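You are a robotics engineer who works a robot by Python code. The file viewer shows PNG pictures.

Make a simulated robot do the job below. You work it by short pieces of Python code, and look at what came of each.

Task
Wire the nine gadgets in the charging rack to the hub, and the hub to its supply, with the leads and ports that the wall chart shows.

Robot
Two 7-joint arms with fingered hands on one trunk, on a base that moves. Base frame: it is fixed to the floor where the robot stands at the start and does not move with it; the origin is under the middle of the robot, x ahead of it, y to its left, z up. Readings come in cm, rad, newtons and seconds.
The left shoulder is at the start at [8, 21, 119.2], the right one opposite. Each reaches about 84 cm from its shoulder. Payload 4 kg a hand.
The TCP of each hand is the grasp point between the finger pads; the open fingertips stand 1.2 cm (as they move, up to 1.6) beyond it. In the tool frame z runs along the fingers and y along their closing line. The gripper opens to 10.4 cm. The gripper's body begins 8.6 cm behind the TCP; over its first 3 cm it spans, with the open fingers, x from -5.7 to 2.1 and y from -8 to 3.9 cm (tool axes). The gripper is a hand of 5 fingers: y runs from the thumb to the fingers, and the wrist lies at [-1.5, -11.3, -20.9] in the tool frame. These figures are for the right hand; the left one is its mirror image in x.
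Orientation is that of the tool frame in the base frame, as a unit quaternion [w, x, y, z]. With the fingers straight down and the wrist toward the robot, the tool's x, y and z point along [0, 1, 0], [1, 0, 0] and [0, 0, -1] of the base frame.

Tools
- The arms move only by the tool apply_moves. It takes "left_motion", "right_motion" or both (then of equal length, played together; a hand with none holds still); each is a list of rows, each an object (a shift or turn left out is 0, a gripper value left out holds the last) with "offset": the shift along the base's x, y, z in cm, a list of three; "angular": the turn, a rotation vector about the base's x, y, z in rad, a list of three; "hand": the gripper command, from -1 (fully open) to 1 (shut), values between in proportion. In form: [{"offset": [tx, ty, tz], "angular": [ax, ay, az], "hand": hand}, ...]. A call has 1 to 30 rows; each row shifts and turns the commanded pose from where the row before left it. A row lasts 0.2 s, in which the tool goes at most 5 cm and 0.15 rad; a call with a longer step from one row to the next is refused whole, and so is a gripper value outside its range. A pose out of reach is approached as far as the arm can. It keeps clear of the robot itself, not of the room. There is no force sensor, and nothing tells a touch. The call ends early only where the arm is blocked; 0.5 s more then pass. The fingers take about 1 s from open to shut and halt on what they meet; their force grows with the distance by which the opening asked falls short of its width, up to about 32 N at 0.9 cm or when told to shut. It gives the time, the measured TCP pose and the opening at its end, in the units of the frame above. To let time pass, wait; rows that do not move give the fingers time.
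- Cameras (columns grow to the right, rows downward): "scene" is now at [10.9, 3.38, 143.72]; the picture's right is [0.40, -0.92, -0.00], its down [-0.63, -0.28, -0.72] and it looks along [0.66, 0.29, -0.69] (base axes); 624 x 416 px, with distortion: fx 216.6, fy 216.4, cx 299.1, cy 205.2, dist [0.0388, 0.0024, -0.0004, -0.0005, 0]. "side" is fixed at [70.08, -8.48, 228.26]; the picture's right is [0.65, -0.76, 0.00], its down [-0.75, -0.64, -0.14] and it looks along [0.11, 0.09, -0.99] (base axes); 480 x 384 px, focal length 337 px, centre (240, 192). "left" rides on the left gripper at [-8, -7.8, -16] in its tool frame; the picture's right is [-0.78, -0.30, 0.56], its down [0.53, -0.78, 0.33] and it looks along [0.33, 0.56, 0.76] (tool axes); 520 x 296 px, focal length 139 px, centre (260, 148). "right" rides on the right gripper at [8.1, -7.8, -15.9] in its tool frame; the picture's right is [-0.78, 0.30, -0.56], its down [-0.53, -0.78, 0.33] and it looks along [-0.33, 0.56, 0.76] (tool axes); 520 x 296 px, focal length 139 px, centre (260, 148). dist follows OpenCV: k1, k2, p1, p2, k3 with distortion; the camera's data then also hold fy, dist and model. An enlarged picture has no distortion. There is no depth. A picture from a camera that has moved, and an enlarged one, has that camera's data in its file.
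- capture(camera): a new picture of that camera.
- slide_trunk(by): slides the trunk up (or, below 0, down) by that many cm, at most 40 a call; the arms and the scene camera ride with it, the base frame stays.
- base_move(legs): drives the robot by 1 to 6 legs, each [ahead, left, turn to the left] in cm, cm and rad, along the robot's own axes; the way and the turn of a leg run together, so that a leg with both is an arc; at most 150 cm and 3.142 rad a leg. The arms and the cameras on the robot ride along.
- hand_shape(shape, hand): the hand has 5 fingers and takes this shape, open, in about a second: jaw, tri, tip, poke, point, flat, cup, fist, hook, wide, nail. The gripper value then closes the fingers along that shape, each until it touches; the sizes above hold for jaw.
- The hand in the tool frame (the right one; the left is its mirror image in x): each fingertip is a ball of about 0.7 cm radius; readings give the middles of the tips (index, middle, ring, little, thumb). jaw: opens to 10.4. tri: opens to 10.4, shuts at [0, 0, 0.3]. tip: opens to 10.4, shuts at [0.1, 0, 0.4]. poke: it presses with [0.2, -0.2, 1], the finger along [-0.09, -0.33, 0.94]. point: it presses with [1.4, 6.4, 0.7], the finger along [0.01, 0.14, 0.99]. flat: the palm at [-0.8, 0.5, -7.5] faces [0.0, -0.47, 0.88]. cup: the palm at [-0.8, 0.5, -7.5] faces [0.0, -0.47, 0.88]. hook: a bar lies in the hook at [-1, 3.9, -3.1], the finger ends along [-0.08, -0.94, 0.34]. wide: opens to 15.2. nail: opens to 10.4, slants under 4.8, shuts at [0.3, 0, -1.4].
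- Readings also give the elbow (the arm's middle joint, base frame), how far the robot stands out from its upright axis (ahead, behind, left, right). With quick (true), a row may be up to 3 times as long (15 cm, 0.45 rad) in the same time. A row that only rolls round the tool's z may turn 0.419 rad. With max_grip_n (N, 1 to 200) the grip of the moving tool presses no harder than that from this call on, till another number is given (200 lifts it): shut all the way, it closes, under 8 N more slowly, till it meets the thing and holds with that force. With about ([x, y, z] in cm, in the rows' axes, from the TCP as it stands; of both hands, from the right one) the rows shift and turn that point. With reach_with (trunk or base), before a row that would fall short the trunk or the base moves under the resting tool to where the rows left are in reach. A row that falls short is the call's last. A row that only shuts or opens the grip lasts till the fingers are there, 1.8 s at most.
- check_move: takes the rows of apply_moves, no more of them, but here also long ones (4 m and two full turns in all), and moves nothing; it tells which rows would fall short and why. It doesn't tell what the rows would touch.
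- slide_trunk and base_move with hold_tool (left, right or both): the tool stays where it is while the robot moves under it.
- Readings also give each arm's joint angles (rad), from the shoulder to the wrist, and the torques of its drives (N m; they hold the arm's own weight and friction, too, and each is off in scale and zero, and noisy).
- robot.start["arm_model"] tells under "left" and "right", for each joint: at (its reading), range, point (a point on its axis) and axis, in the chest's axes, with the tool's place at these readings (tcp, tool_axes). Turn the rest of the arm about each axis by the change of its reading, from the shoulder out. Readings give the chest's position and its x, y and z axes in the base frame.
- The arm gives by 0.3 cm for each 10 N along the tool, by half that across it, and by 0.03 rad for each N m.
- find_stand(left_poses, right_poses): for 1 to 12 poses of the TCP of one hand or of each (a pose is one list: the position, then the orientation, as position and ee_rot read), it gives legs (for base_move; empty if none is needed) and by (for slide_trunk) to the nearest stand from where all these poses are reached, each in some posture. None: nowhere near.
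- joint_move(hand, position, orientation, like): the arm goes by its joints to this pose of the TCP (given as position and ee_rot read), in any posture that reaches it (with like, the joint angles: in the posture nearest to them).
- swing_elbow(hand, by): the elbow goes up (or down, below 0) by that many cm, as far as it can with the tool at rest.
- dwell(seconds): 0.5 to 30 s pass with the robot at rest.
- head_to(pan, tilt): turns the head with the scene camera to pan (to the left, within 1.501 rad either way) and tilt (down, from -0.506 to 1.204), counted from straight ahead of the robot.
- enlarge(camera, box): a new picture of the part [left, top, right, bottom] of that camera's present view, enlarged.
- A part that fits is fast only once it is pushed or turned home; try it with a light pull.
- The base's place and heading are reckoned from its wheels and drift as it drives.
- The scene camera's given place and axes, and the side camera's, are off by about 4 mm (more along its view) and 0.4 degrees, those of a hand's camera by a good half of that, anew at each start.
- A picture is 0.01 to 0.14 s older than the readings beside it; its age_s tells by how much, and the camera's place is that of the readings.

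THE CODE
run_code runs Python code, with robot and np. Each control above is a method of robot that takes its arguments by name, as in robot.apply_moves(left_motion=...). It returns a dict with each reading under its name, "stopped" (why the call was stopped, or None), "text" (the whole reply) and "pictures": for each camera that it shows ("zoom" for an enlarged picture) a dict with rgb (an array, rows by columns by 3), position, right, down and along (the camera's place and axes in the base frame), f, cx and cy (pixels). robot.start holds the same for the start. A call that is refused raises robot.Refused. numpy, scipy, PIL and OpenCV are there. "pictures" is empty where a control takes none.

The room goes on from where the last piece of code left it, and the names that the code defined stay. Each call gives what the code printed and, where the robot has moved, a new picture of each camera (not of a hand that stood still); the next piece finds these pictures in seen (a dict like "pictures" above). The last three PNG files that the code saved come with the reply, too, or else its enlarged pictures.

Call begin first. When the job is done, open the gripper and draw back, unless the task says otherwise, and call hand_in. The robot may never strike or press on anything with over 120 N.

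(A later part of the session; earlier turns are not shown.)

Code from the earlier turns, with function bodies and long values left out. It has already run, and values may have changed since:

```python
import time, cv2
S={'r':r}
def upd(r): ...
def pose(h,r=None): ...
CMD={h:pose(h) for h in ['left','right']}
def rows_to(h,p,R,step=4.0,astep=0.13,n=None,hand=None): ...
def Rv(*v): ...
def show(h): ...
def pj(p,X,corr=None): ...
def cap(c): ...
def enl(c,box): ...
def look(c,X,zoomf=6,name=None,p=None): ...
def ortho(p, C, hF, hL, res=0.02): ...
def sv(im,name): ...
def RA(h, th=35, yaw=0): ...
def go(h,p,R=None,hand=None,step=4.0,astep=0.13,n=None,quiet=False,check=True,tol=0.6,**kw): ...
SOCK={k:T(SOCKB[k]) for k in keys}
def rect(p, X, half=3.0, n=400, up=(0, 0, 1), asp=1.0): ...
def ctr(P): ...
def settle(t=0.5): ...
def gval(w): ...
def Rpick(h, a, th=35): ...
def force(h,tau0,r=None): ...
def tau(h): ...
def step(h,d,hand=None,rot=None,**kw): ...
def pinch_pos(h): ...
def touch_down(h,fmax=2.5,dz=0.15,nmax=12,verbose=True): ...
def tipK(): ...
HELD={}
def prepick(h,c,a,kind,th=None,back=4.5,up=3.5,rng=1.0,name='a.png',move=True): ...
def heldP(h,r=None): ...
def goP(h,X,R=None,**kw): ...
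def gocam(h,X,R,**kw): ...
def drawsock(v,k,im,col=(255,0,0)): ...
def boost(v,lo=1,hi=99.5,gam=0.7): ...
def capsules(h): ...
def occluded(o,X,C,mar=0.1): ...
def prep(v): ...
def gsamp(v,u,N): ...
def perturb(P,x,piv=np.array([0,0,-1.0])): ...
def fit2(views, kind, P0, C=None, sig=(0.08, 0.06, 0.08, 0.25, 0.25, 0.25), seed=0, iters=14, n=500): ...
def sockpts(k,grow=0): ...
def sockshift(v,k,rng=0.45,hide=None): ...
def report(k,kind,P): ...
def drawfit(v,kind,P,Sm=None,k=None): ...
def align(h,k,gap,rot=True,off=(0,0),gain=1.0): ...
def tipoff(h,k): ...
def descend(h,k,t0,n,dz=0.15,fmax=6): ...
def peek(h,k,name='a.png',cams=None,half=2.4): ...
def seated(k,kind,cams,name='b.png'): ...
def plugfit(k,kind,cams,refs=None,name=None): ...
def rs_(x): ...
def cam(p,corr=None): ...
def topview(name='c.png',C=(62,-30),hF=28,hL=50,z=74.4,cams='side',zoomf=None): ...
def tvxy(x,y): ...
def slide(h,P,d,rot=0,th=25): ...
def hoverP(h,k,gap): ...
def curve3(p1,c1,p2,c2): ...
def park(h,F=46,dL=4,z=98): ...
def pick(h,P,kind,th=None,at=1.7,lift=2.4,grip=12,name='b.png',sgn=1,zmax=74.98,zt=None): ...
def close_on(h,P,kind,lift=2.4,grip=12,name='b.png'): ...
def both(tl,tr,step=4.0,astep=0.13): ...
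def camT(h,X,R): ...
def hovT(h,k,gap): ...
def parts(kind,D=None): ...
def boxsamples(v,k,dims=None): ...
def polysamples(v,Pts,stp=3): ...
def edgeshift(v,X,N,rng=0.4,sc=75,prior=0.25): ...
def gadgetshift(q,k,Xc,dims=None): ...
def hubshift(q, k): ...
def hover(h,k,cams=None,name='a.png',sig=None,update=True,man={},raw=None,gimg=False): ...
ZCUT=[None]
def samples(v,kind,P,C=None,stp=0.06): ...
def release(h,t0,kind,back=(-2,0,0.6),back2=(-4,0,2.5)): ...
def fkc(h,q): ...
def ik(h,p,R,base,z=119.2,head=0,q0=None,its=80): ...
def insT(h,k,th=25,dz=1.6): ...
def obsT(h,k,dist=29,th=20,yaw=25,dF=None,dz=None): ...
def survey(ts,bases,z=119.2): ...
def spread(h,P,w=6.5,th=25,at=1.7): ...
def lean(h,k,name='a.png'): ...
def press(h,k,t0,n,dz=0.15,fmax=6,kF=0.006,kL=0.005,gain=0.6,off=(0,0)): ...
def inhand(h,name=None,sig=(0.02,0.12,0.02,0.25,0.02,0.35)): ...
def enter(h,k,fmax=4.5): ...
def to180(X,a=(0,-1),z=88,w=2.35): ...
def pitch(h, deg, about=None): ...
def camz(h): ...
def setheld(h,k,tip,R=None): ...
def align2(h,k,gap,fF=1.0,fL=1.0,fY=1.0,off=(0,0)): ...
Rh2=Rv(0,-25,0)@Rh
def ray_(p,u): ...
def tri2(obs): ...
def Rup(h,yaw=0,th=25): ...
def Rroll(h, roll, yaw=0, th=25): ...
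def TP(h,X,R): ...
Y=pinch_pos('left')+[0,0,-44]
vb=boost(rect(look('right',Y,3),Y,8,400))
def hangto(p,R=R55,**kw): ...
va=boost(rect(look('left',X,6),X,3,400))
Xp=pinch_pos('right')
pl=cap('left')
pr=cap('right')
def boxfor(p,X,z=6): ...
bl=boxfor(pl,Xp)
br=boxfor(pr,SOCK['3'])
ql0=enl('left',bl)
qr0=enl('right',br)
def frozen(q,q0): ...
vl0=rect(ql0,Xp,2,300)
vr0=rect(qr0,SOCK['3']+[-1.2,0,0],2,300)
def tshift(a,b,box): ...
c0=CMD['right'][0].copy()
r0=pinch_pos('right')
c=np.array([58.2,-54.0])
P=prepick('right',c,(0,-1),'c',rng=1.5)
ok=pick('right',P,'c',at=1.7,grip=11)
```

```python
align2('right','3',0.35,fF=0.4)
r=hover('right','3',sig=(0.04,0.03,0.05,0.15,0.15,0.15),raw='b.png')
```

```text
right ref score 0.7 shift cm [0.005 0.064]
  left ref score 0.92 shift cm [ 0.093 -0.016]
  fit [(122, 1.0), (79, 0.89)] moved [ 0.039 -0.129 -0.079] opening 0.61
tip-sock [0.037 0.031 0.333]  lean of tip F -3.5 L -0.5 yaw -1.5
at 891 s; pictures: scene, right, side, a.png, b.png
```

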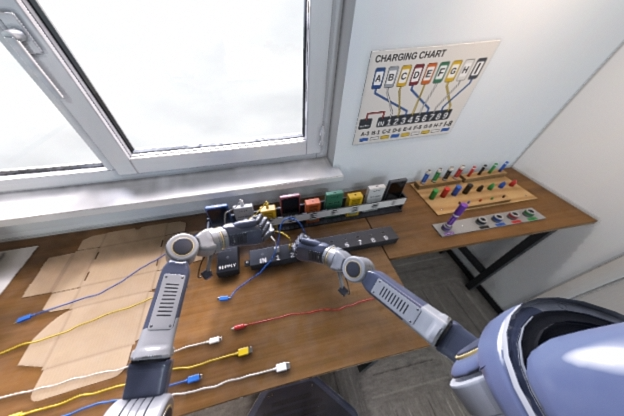

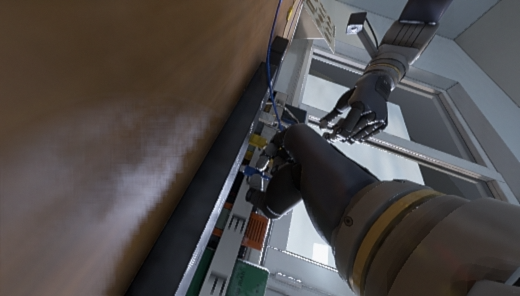

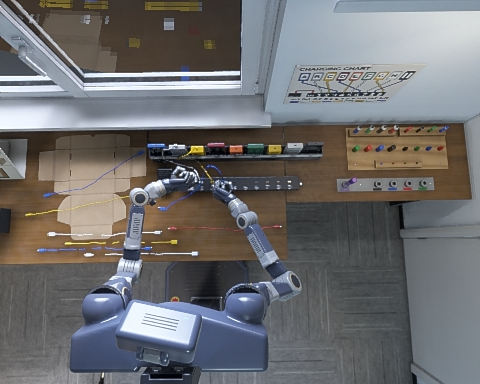

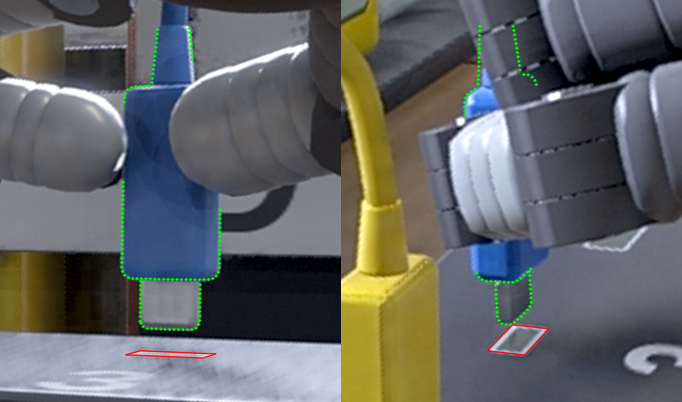

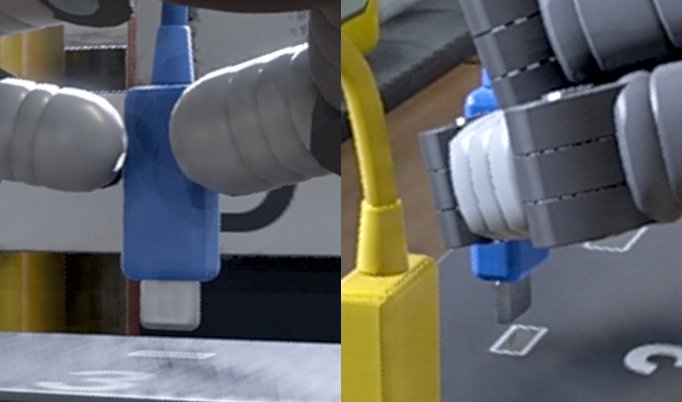

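```python
def slip(h,k):
    # how the plug has moved in the hand since the last fit (world axes), from the hand's own camera
    ZCUT[0]=SOCK[k][2]+0.15; kind=HELD[h]['kind']; P0=heldP(h); v=boost(rect(look(h,ctr(P0),6),ctr(P0),2.8,420))
    Sm=samples(v,kind,P0,capsules(h)); d,s=edgeshift(v,P0[0]+Sm[0]@P0[1].T,Sm[1],rng=0.5,prior=0.6); ZCUT[0]=None
    return np.array([-d[0],-d[1]])/75,s
def down(h,k,dzs,corr=(0,0),lim=0.1):
    t0=tau(h); out=[]; tot=0
    for i,dz in enumerate(dzs):
        step(h,[corr[0],corr[1],-dz] if i==0 else [0,0,-dz]); tot+=dz; sl,s=slip(h,k); f=force(h,t0)
        print(f'  down {tot:.2f} tip {tipoff(h,k).round(2)} pushed (left,up) {sl.round(2)} {s:.2f} f {f.round(1)}')
        if sl[1]>lim: break
    peek(h,k); return t0
t0=down('right','3',[0.3,0.2,0.15],corr=(-0.04,-0.03))
```

```text
down 0.30 tip [0.12 0.06 0.06] pushed (left,up) [ 0.03 -0.04] 0.97 f [0.2 0.1 0.7]
  down 0.50 tip [-0.16 -0.04 -0.19] pushed (left,up) [ 0.02 -0.1 ] 0.80 f [-1.2 -0.3  2.7]
  down 0.65 tip [ 0.04 -0.06 -0.34] pushed (left,up) [0.05 0.14] 0.75 f [ 0.4 -0.   2.5]
at 893 s; pictures: scene, right, side, a.png
```

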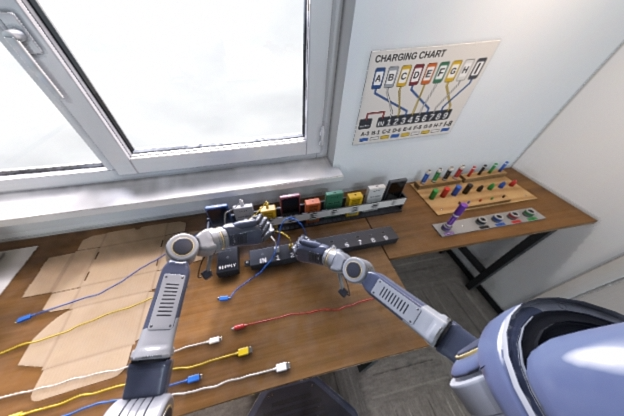

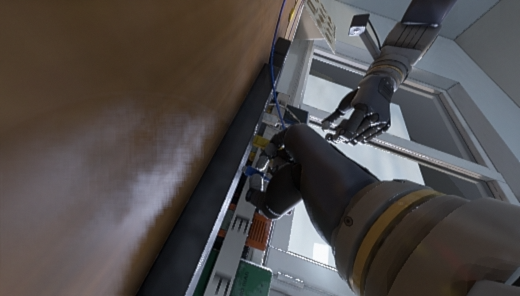

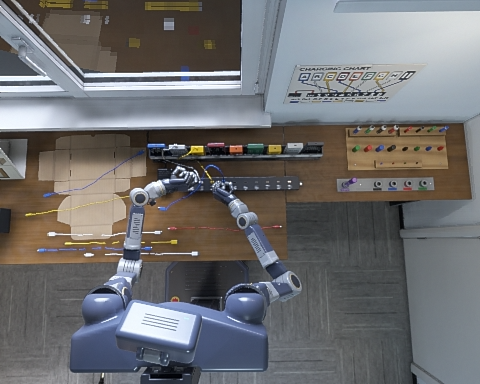

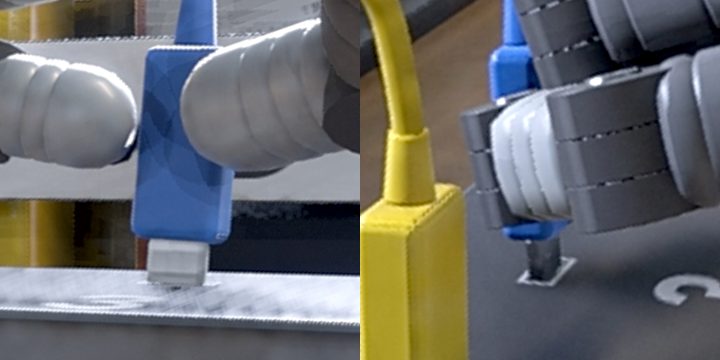

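```python
a=lean('right','3',name='b.png')
step('right',[a[0]*2.2,a[1]*2.2,0],hand=1.0,max_grip_n=26)
setheld('right','3',[0,0,-0.1],R=np.array([[0,1,0],[1,0,0],[0,0,-1.]]))
def push(h,k,t0,n,dz=0.15,fmax=14):
    for i in range(n):
        step(h,[0,0,-dz]); sl,s=slip(h,k); f=force(h,t0); d=tipoff(h,k)
        print(f'  tip {d.round(2)} pushed {sl.round(2)} {s:.2f} real z {d[2]+sl[1]:.2f} f {f.round(1)} open',S['r'][h+'_opening'])
        if f[2]>fmax or sl[1]>0.42: break
    peek(h,k)
push('right','3',t0,4)
```

```text
lean of tip F -5.0 L 3.5 [(95, 1.0), (48, 0.9)]
  tip [ 0.03  0.08 -0.3 ] pushed [ 0.06 -0.23] 0.67 real z -0.53 f [-2.2 -1.1  1.1] open 0.09
  tip [-0.11  0.06 -0.43] pushed [ 0.46 -0.19] 0.76 real z -0.62 f [ 0.2 -0.   0.4] open 0.0
  tip [-0.08  0.09 -0.53] pushed [0.34 0.13] 0.72 real z -0.40 f [-0.7 -0.6  1. ] open 0.0
  tip [-0.06 -0.   -0.86] pushed [0.46 0.23] 0.69 real z -0.63 f [1.  0.2 0.1] open 0.0
at 897 s; pictures: scene, right, side, b.png, a.png
```

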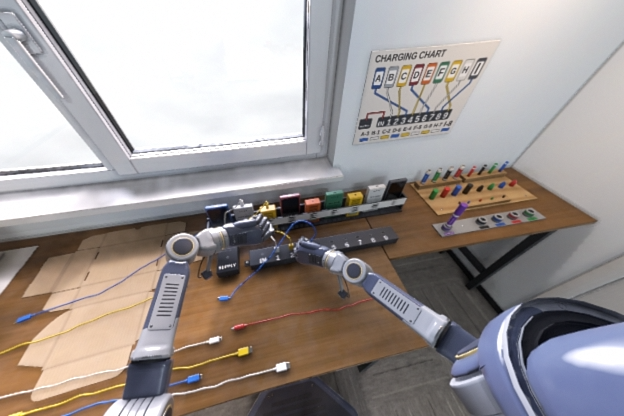

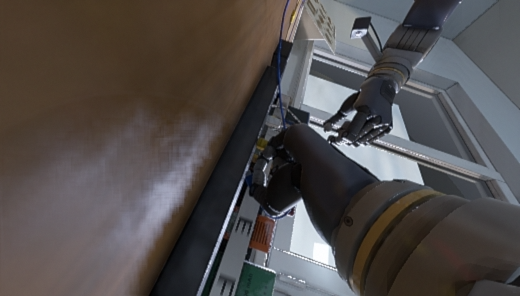

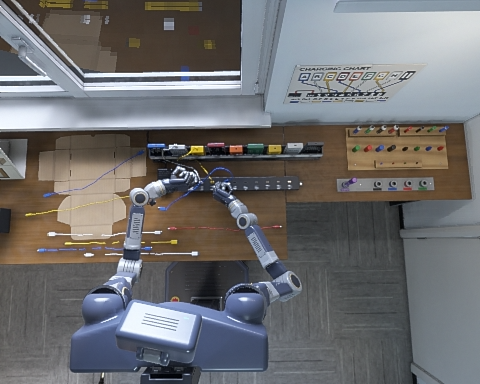

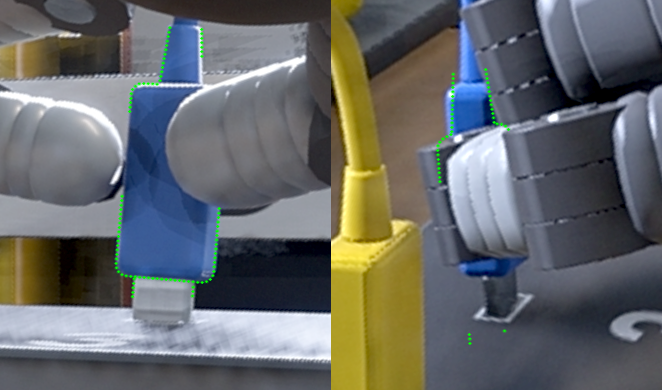

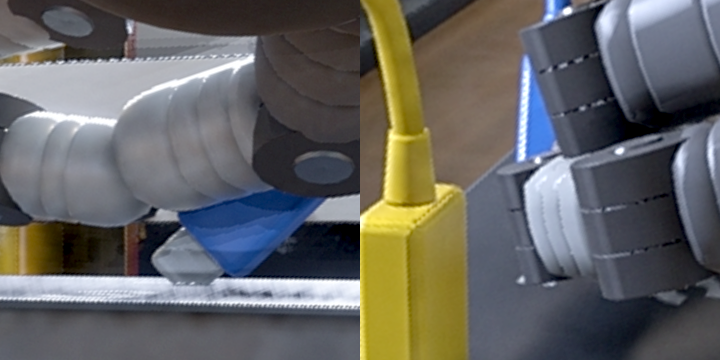

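```python
HELD.pop('right',None); ZCUT[0]=None
step('right',[0,0,0.3],max_grip_n=10)
step('right',[-1.5,0,0.5],n=4); step('right',[-3,0,1.5],n=3,hand=gval(2.3)); step('right',[-3,-2,5])
step('left',[-3,4,4]); park('left'); park('right'); settle()
topview('c.png',(66,-38),20,38)
```

```text
at 908 s; pictures: scene, right, left, side, c.png
```

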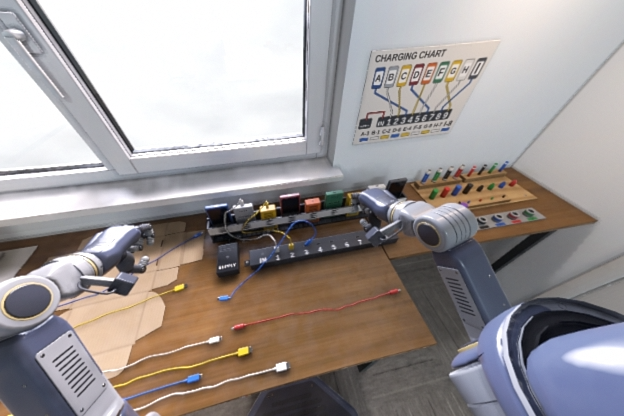

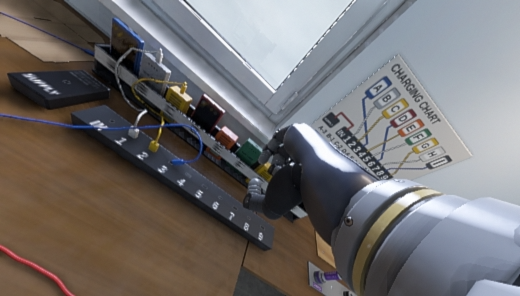

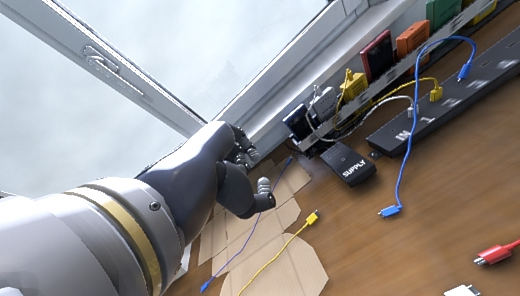

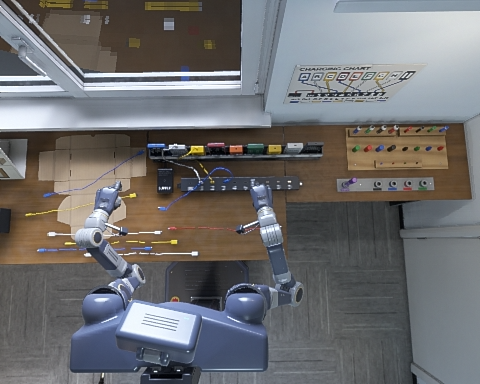

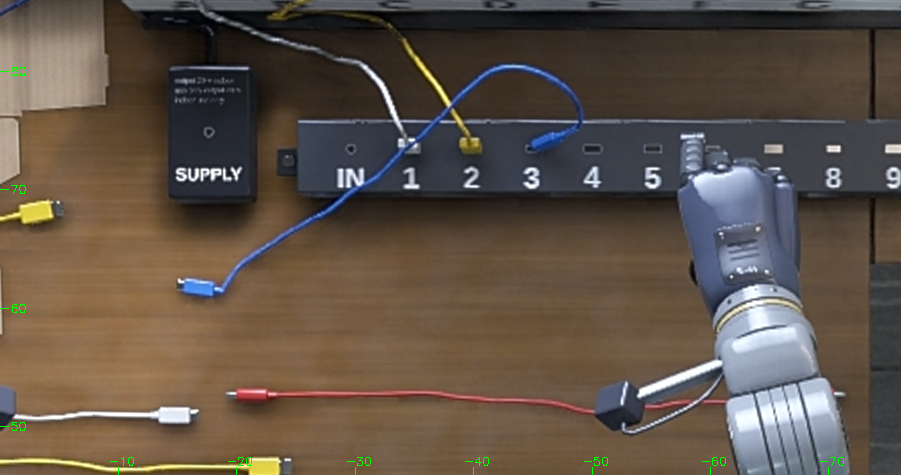

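```python
c=tvxy(199,288); print(c)
P=prepick('right',c,(0.2,0.98),'c',rng=1.5,back=2.5,up=5)
```

```text
[ 61.693 -16.804]
right p [ 60.978 -18.799  78.5  ] err [-0.298  0.05   0.032] rot err deg [-0.013  0.084  0.048] open 2.36 q [ 1.295 -0.442 -1.901  1.541 -0.641 -0.949  0.983]
plug mid [ 61.812 -16.865  74.375] dir deg 81.9 [(130, 0.005, 0.98)]
at 912 s; pictures: scene, right, side, a.png
```

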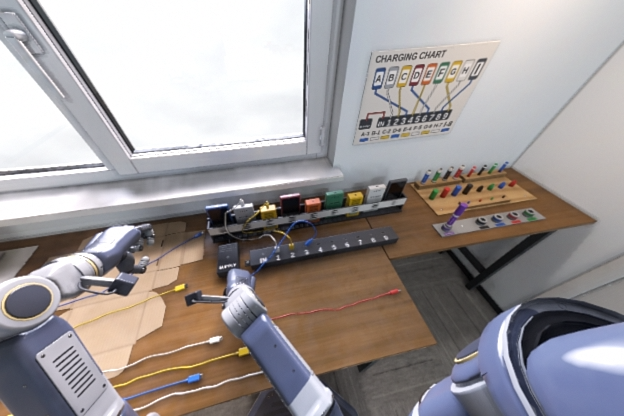

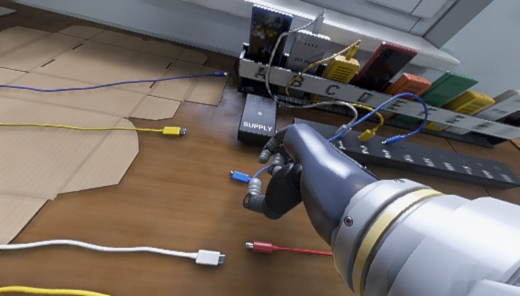

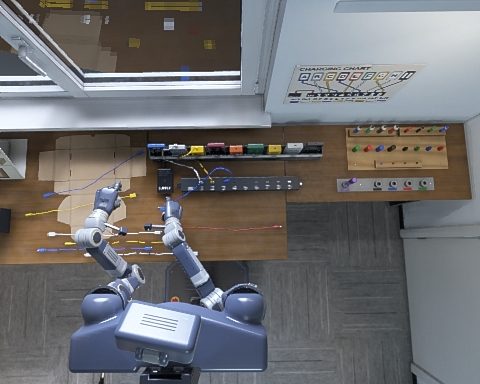

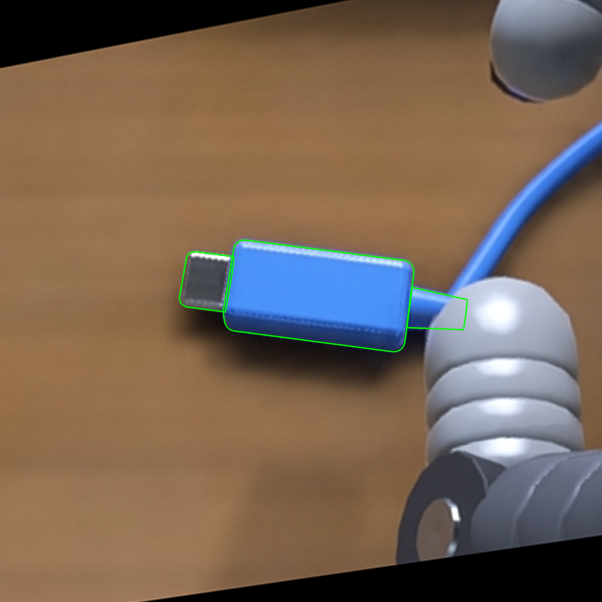

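```python
Ro=Rv(0,0,-15)@RA('left',25)
gocam('left',[57,12,86],Ro); gocam('left',[57,10,79.5],Ro,quiet=True)
ok=pick('right',P,'c',at=1.7,grip=5,lift=2.4)
assert ok
def endon(name=None,h='right'):
    # turn the plug's axis toward the other camera is the caller's job
    o='left' if h=='right' else 'right'; X=pinch_pos(h); v=boost(rect(look(o,X,6),X,2.2,440,asp=1.3)); im=v['rgb'].copy()
    p,R=pose(h); f=np.array(S['r'][h+'_fingertips'])
    for i in (0,4):
        u=pj(v,p+R@f[i]); cv2.drawMarker(im,(int(u[0]),int(u[1])),(0,255,0),cv2.MARKER_CROSS,12,1)
    if name: sv(im,name)
    return im
Rq=Rpick('right',(-0.15,0.99),25); goP('right',[60,-16.5,79.5],Rq,step=2,quiet=True); settle()
im1=endon('a.png'); print(S['r']['right_opening'])
```

```text
left p [72.254  0.071 86.37 ] err [ 0.001  0.234 -0.119] rot err deg [ 0.131 -0.17   0.096] open 2.46 q [ 0.881  0.424 -0.187  1.281  1.311 -1.679 -2.779]
touch at [ 62.011 -17.295  74.711] aim [ 61.755 -17.261  74.85 ] [1.5 1.6 4.5]
opening 0.79 0.75 [0.36, 0.88, -1.33] [0.23, -1.26, -1.51]
0.75
at 927 s; pictures: scene, right, left, side, b.png, a.png
```

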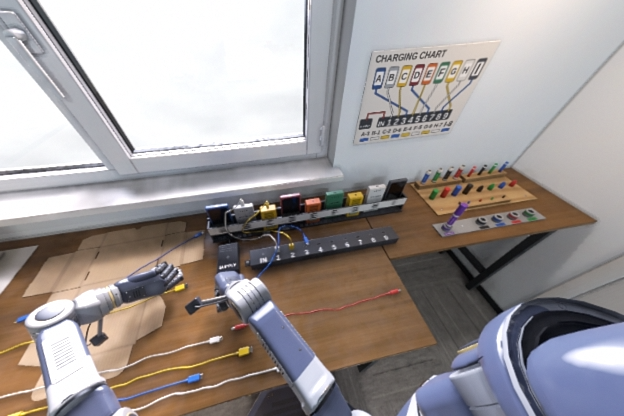

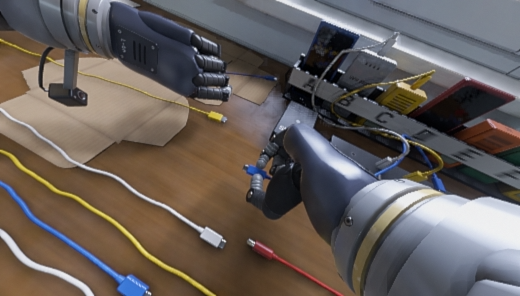

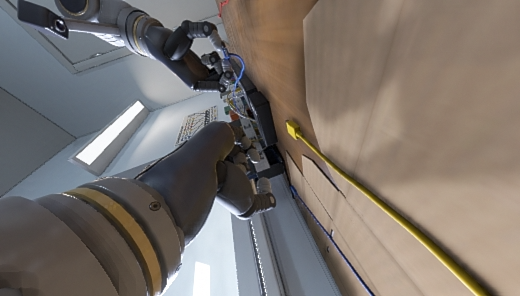

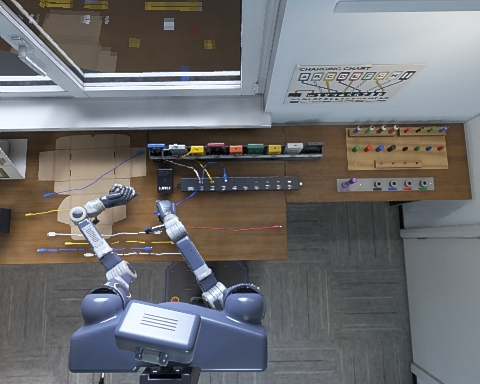

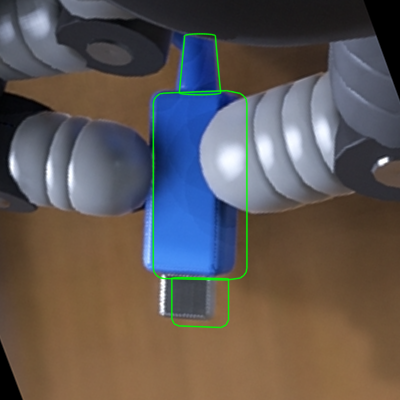

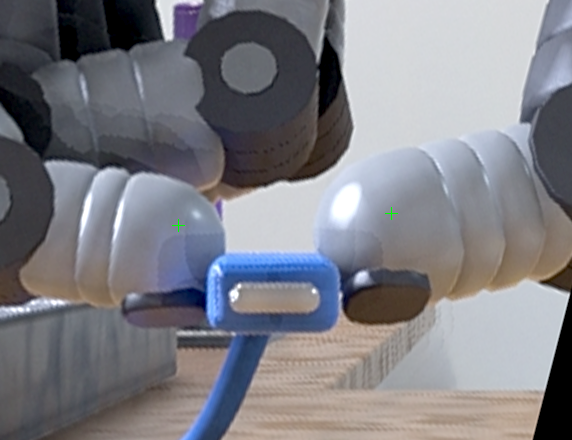

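```python
Rn=Rpick('right',(0,1),25)
goP('right',[53,-29,77.0],Rn,step=3); settle()
inhand('right','b.png'); Pw=heldP('right'); print(Pw)
q=look('right',np.array([52.7,-26,74.3]),4); im=ortho(q,np.array([52.7,-26,74.25]),3,6,0.015); sv(im,'a.png')
```

```text
right p [ 53.062 -28.646  75.43 ] err [ 0.062 -0.059 -0.163] rot err deg [-0.095  0.381 -0.025] open 0.68 q [ 1.197  0.436 -2.353  1.869 -0.234 -0.988  1.504]
inhand [(120, 0.97)] [-0.207 -0.007 -0.166]
(array([ 53.047, -27.43 ,  76.508]), array([[-1.   ,  0.009,  0.014],
       [ 0.014,  0.004,  1.   ],
       [ 0.009,  1.   , -0.004]]))
at 929 s; pictures: scene, right, side, b.png, a.png
```

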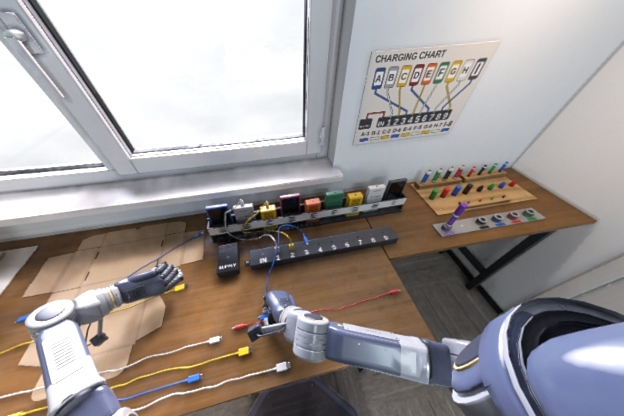

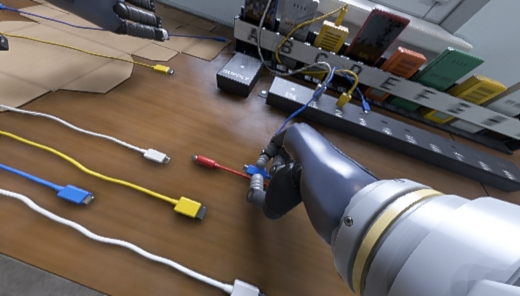

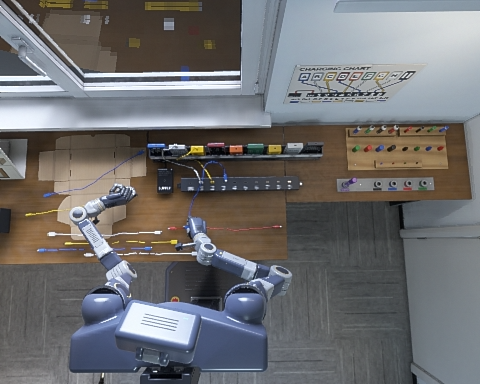

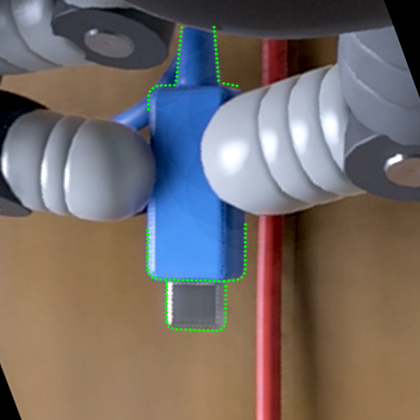

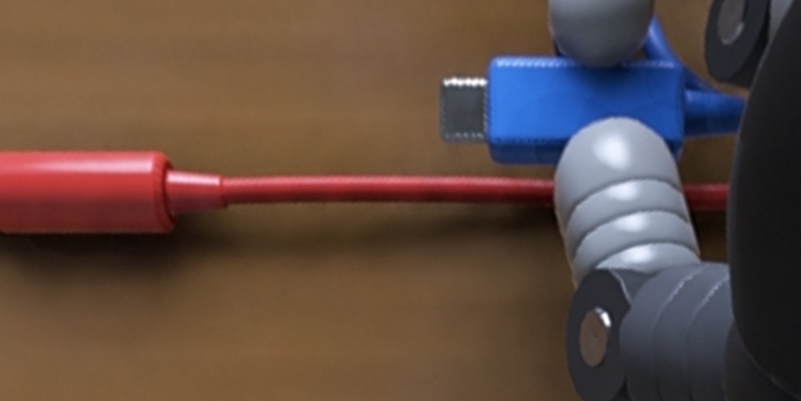

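```python
goP('right',[52.5,-22,77.2],Rn,step=2,quiet=True)
goP('right',[52.75,-26.5,76.6],Rn,step=1.5,quiet=True)
gocam('left',[52.5,2,78],Rv(0,0,0)@RA('left',25),quiet=True); settle()
inhand('right','b.png'); print(heldP('right')[0], S['r']['right_opening'])
im=endon('a.png')
```

```text
inhand [(118, 0.99)] [ 0.141 -0.004  0.047]
[ 52.609 -24.915  76.284] 0.74
Traceback (most recent call last):
  File "code162", line 5, in <module>
    im=endon('a.png')
  File "code160", line 7, in endon
    o='left' if h=='right' else 'right'; X=pinch_pos(h); v=boost(rect(look(o,X,6),X,2.2,440,asp=1.3)); im=v['rgb'].copy()
                                                           ~~~~~^^^^^^^^^^^^^^^^^^^^^^^^^^^^^^^^^^^^^
  File "code57", line 8, in boost
    im=v['rgb'].astype(np.float32); m=im.max(2)>0; a,b=np.percentile(im[m],[lo,hi]); w=dict(v)
                                                       ~~~~~~~~~~~~~^^^^^^^^^^^^^^^
IndexError: index -1 is out of bounds for axis 0 with size 0
at 933 s; pictures: scene, right, left, side, b.png
```

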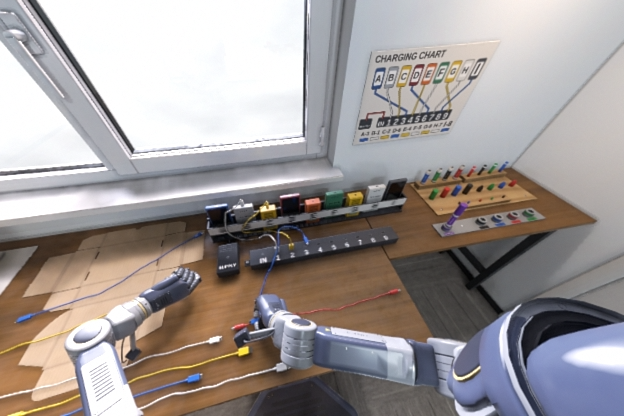

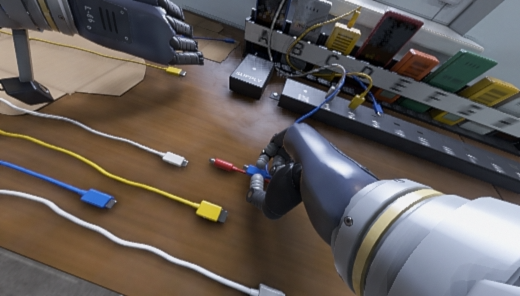

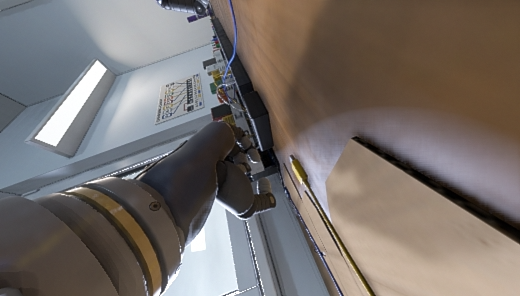

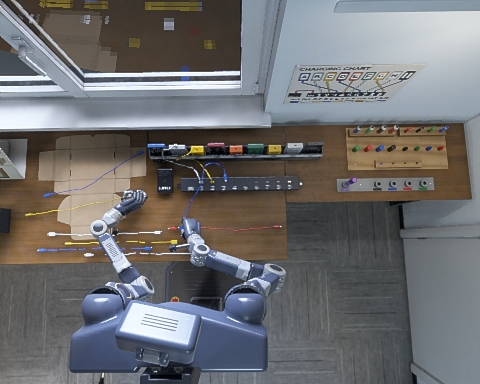

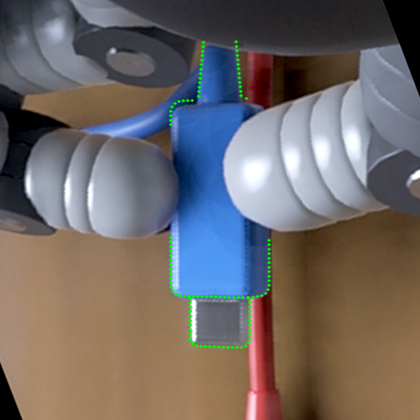

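```python
gocam('left',[53,3,78.5],Rv(0,0,-27)@RA('left',25),quiet=True); settle()
im1=endon()
Pw=heldP('right')
step('right',[52.75-Pw[0][0],0,-1.0],n=2); settle()
step('right',[0,0,0],hand=1.0,max_grip_n=1.5)
t0=tau('right'); ims=[im1]
for i in range(8):
    step('right',[0,0,-0.17]); f=force('right',t0); print(pinch_pos('right').round(2),f.round(1),S['r']['right_opening'])
    if i==3: ims.append(endon())
    if f[2]>7: break
ims.append(endon()); sv(np.hstack(ims),'a.png')
```

```text
[ 52.59 -26.3   75.36] [-0.1 -0.2  0.3] 0.75
[ 52.7  -26.29  75.18] [-0.4 -0.4  0.7] 0.74
[ 52.69 -26.27  75.09] [-0.3  0.2  0.8] 0.74
[ 52.61 -26.34  75.05] [ 0.4 -0.8  2.8] 0.76
[ 52.66 -26.11  75.09] [-0.6 -1.2  5. ] 0.81
[ 52.66 -26.11  75.05] [0.9 0.2 7.4] 0.83
at 940 s; pictures: scene, right, left, side, a.png
```

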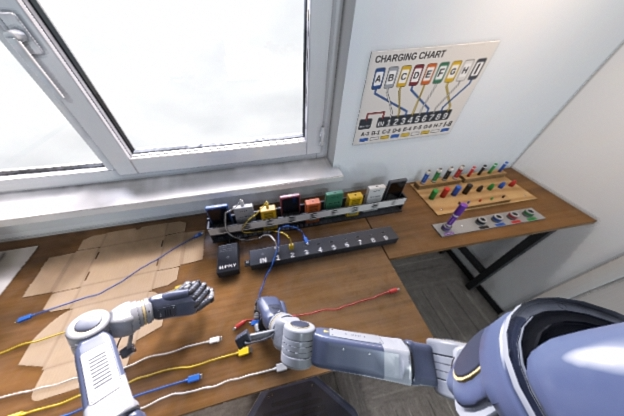

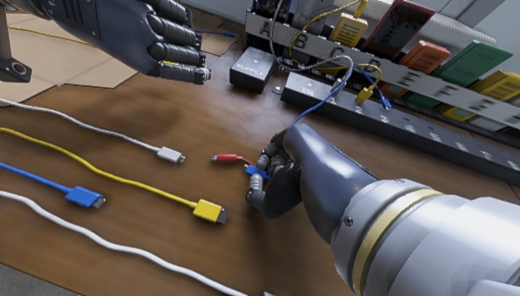

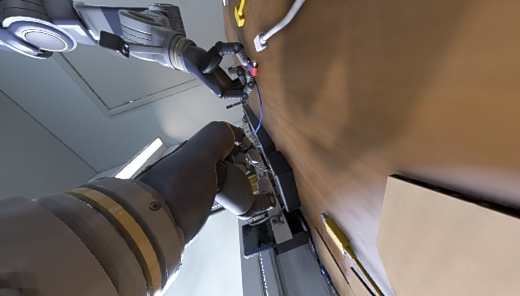

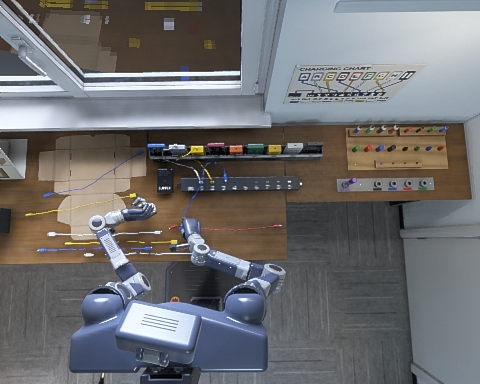

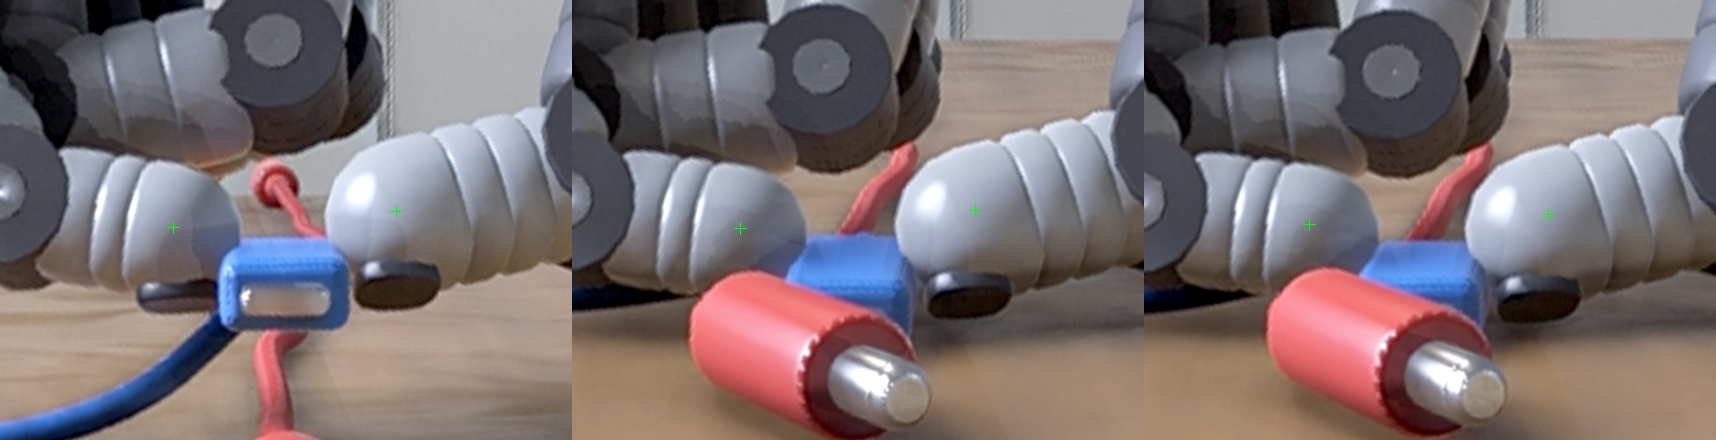

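```python
step('right',[0,0,0.25]); step('right',[0,0,0],hand=1.0,max_grip_n=8)
step('right',[0,0,2.5],n=3); settle(); im=endon('a.png'); print(S['r']['right_opening'])
step('left',[0,6,10]); park('left',dL=14)
goP('right',[60,-31,89],Rn,step=3)
settle(); print(S['r']['right_opening'])
```

```text
0.67
right p [ 59.89 -30.49  87.49] err [-0.11   0.097 -0.103] rot err deg [-0.107  0.348  0.122] open 0.61 q [ 0.766  0.372 -1.531  2.042  0.119 -1.319  1.052]
0.61
at 949 s; pictures: scene, right, left, side, a.png
```

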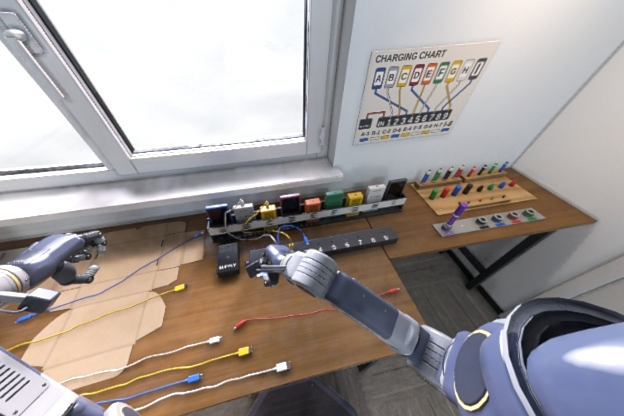

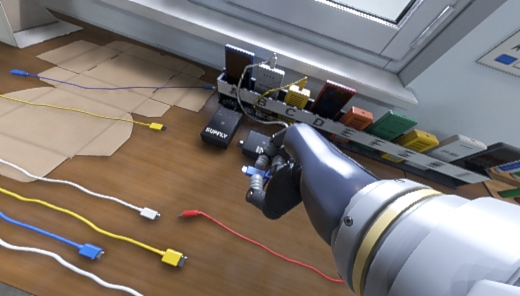

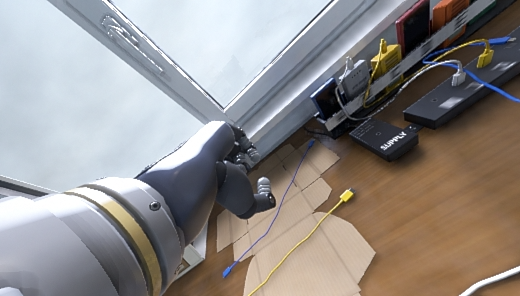

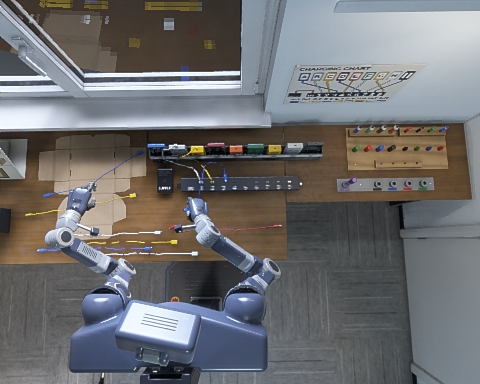

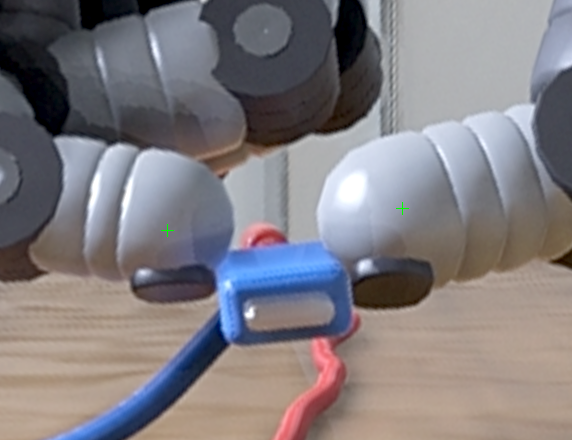

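```python
goP('right',[59.5,-24,77],Rn,step=3,quiet=True); goP('right',[59.5,-24,75.5],Rn,quiet=True)
step('right',[0,0,0],hand=1.0,max_grip_n=2)
touch_down('right',fmax=4,verbose=False); print(pinch_pos('right'),S['r']['right_opening'])
step('right',[0,0,0],hand=1.0,max_grip_n=5); step('right',[0,0,2.4],n=3); print(S['r']['right_opening'])
goP('right',[62,-30,90],Rv(0,-25,0)@Rn,step=3,quiet=True)
goP('right',[68,-38,104],Rroll('right',110,20),step=3.5)
goP('right',[73,-43,118],Rroll('right',160,35),step=3.5)
goP('right',[73,-42,134],Rroll('right',170,40),step=3); settle()
print(S['r']['right_opening'])
```

```text
[ 59.232 -23.857  74.928] 0.76
0.67
right p [ 69.283 -36.972 104.05 ] err [ 0.094  0.182 -0.091] rot err deg [-0.318  0.011 -0.137] open 0.6 q [ 0.686  1.129 -2.32   1.569 -1.623 -1.566  3.007]
NOT MOVED: right hand would fall short: row 1, 2, 3, 4, 5, 6, 7 (row 1: joint 7 at its end (1 is at the shoulder); short by 2.1 cm and 0.14 rad; another posture of the arm reaches the last pose; with reach_with the robot looks for a place from which the rows are in reach)
right fingertips at the last pose, as now bent (base frame): [[84.1, 16.7, 118.3], [83.3, 13.5, 115.4], [83.6, 13.5, 113.5], [83.9, 13.4, 112.3], [82.0, 16.9, 117.5]]
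Traceback (most recent call last):
  File "code165", line 7, in <module>
    goP('right',[73,-43,118],Rroll('right',160,35),step=3.5)
    ~~~^^^^^^^^^^^^^^^^^^^^^^^^^^^^^^^^^^^^^^^^^^^^^^^^^^^^^
  File "code55", line 4, in goP
    return go(h,np.array(X,float)-R@PN(h),R,**kw)
  File "code14", line 9, in go
    print('NOT MOVED:',t); raise RuntimeError('reach')
                           ^^^^^^^^^^^^^^^^^^^^^^^^^^^
RuntimeError: reach
at 962 s; pictures: scene, right, side
```

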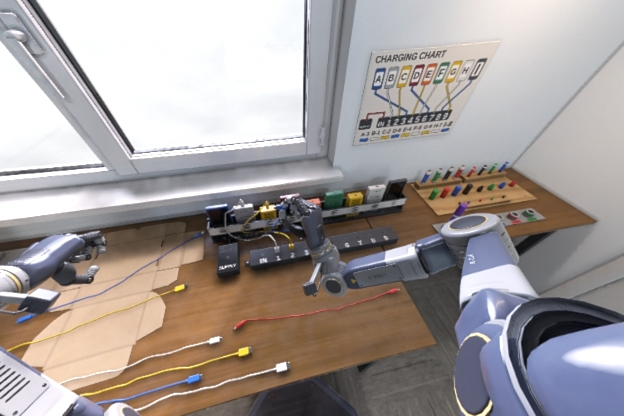

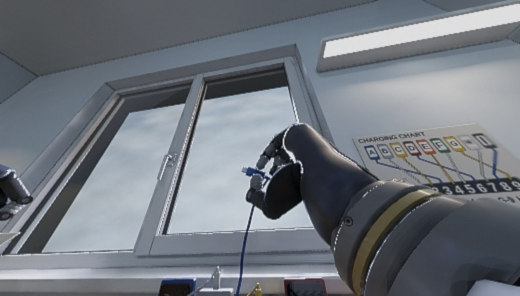

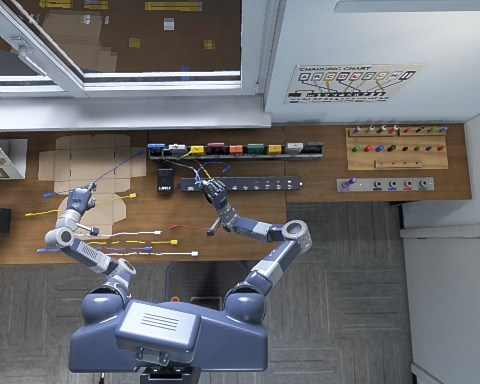

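```python
Rs=Rroll('right',90,25)
goP('right',[72,-42,118],Rs,step=3.5)
goP('right',[72,-42,134],Rs,step=3)
goP('right',[66,-22,134],Rroll('right',90,35),step=2); settle(); upd(robot.dwell(seconds=0.5))
print(S['r']['right_opening'])
Y=pinch_pos('right')+[0,-2,-45]
va=boost(rect(look('scene',Y,5),Y,8,400)); vb=boost(rect(look('left',Y,3),Y,8,400)); sv(np.hstack([va['rgb'],vb['rgb']]),'a.png')
```

```text
NOT MOVED: right hand would fall short: row 2, 3, 5 (row 2: joint 7 at its end (1 is at the shoulder); short by 2.8 cm and 0.07 rad; another posture of the arm reaches the last pose; with reach_with the robot looks for a place from which the rows are in reach)
right fingertips at the last pose, as now bent (base frame): [[81.8, 17.0, 118.8], [83.1, 12.9, 117.6], [84.9, 12.2, 117.3], [86.0, 11.8, 117.2], [81.8, 16.8, 116.5]]
Traceback (most recent call last):
  File "code166", line 2, in <module>
    goP('right',[72,-42,118],Rs,step=3.5)
    ~~~^^^^^^^^^^^^^^^^^^^^^^^^^^^^^^^^^^
  File "code55", line 4, in goP
    return go(h,np.array(X,float)-R@PN(h),R,**kw)
  File "code14", line 9, in go
    print('NOT MOVED:',t); raise RuntimeError('reach')
                           ^^^^^^^^^^^^^^^^^^^^^^^^^^^
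RuntimeError: reach
at 962 s; pictures: scene, side
```

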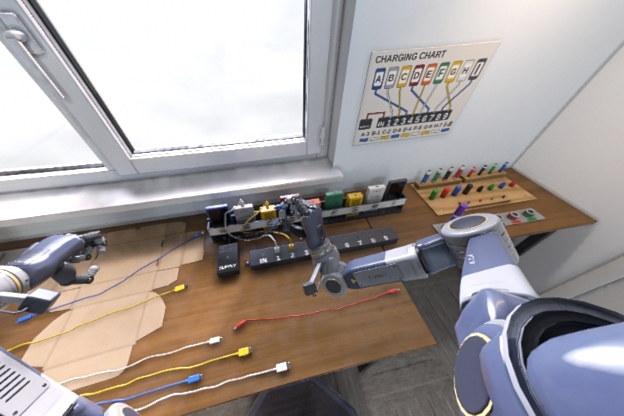

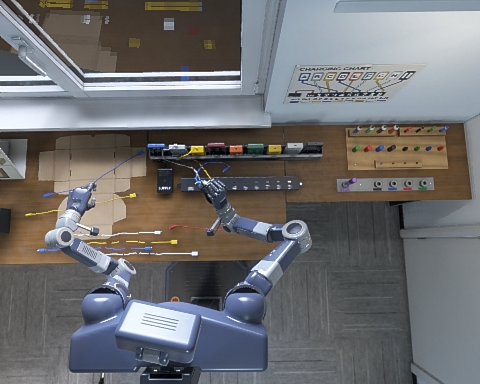

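```python
upd(robot.swing_elbow(hand='right',by=-20)); show('right'); print(S['r']['right_elbow'])
def canreach(h,way):
    p0=CMD[h]; rows=[]
    for X,R in way:
        t=TP(h,X,R); rows+=rows_to(h,*t,step=10,astep=0.4); CMD[h]=t
    CMD[h]=p0
    t=robot.check_move(**{h+'_motion':rows[:30]})['text']; return t.startswith('every row is in reach'),t[:160]
for nm,R in (('r90',Rroll('right',90,25)),('r160',Rroll('right',160,35)),('p30',Rv(0,0,20)@Rv(0,30,0)@Rroll('right',90,0)),('Rh2',Rh2)):
    print(nm,canreach('right',[([72,-42,118],R),([72,-42,134],R),([66,-22,134],Rv(0,0,10)@R)]))
```

```text
right p [ 69.291 -36.992 104.05 ] err [ 0.102  0.161 -0.091] rot err deg [-0.268  0.081 -0.21 ] open 0.6 q [ 0.688  1.129 -2.32   1.571 -1.623 -1.566  3.007]
[85.0, -21.98, 107.29]
r90 (False, 'right hand would fall short: row 1, 2, 3, 4, 5 (row 1: joint 7 at its end (1 is at the shoulder); short by 4.8 cm and 0.122 rad; another posture of the arm reac')
r160 (False, 'right hand would fall short: row 1, 2, 3, 4, 5, 6 (row 1: joint 7 at its end (1 is at the shoulder); short by 5.0 cm and 0.314 rad; another posture of the arm r')
p30 (False, "right hand would fall short: row 3 (row 3: the arm would meet the robot's body; short by 1.6 cm and 0.0 rad; another posture of the arm reaches the last pose; w")
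Rh2 (False, "right hand would fall short: row 3 (row 3: the arm would meet the robot's body; short by 4.6 cm and 0.384 rad; another posture of the arm reaches the last pose;")
at 962 s; pictures: scene, side
```

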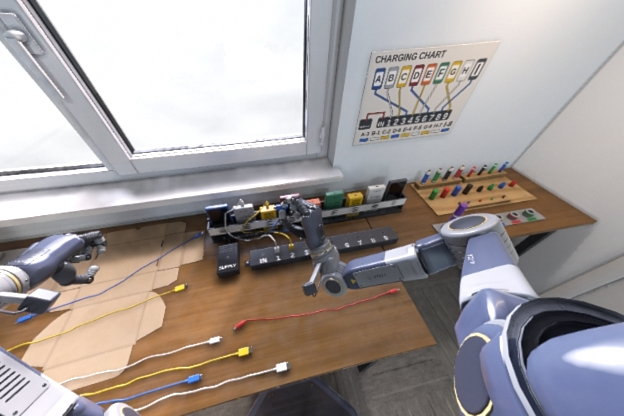

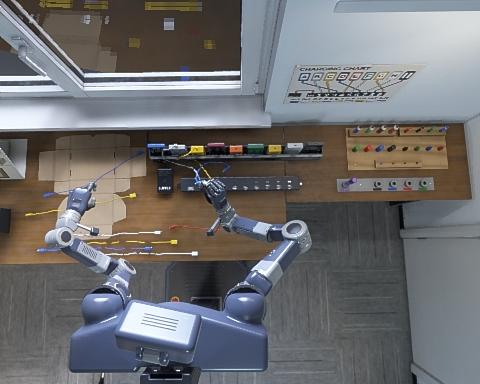

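```python
goP('right',[68,-38,104],Rv(0,0,10)@Rv(0,50,0)@Rroll('right',90,0),step=3.5)
upd(robot.swing_elbow(hand='right',by=-20)); show('right'); print(S['r']['right_elbow'])
for nm,R in (('r90',Rroll('right',90,25)),('r160',Rroll('right',160,35)),('p30',Rv(0,0,20)@Rv(0,30,0)@Rroll('right',90,0)),('Rh2',Rh2)):
    print(nm,canreach('right',[([72,-42,118],R),([72,-42,134],R),([66,-22,134],Rv(0,0,10)@R)]))
```

```text
right p [ 68.735 -37.266 102.61 ] err [-0.084  0.169 -0.312] rot err deg [-0.16  -0.101 -0.124] open 0.6 q [ 0.892  1.602 -2.053  2.154 -0.445 -0.777  2.328]
right p [ 68.829 -37.341 102.62 ] err [ 0.01   0.095 -0.302] rot err deg [0.009 0.183 0.042] open 0.6 q [ 1.121  0.916 -1.707  2.154  0.087 -0.62   1.175]
[78.71, -32.71, 100.65]
r90 (True, 'every row is in reach\nright fingertips at the last pose, as now bent (base frame): [[63.8, 27.4, 134.8], [65.7, 23.8, 133.6], [67.6, 23.4, 133.3], [68.9, 23.1, ')
r160 (True, 'every row is in reach\nright fingertips at the last pose, as now bent (base frame): [[64.7, 27.4, 134.3], [64.4, 24.2, 131.4], [64.8, 24.2, 129.5], [65.1, 24.2, ')
p30 (True, 'every row is in reach\nright fingertips at the last pose, as now bent (base frame): [[63.9, 27.9, 134.6], [65.5, 23.9, 135.2], [67.2, 23.2, 134.9], [68.5, 22.7, ')
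Rh2 (True, 'every row is in reach\nright fingertips at the last pose, as now bent (base frame): [[64.3, 28.1, 134.2], [65.0, 24.5, 136.5], [66.3, 23.2, 136.4], [67.3, 22.3, ')
at 966 s; pictures: scene, right, side
```

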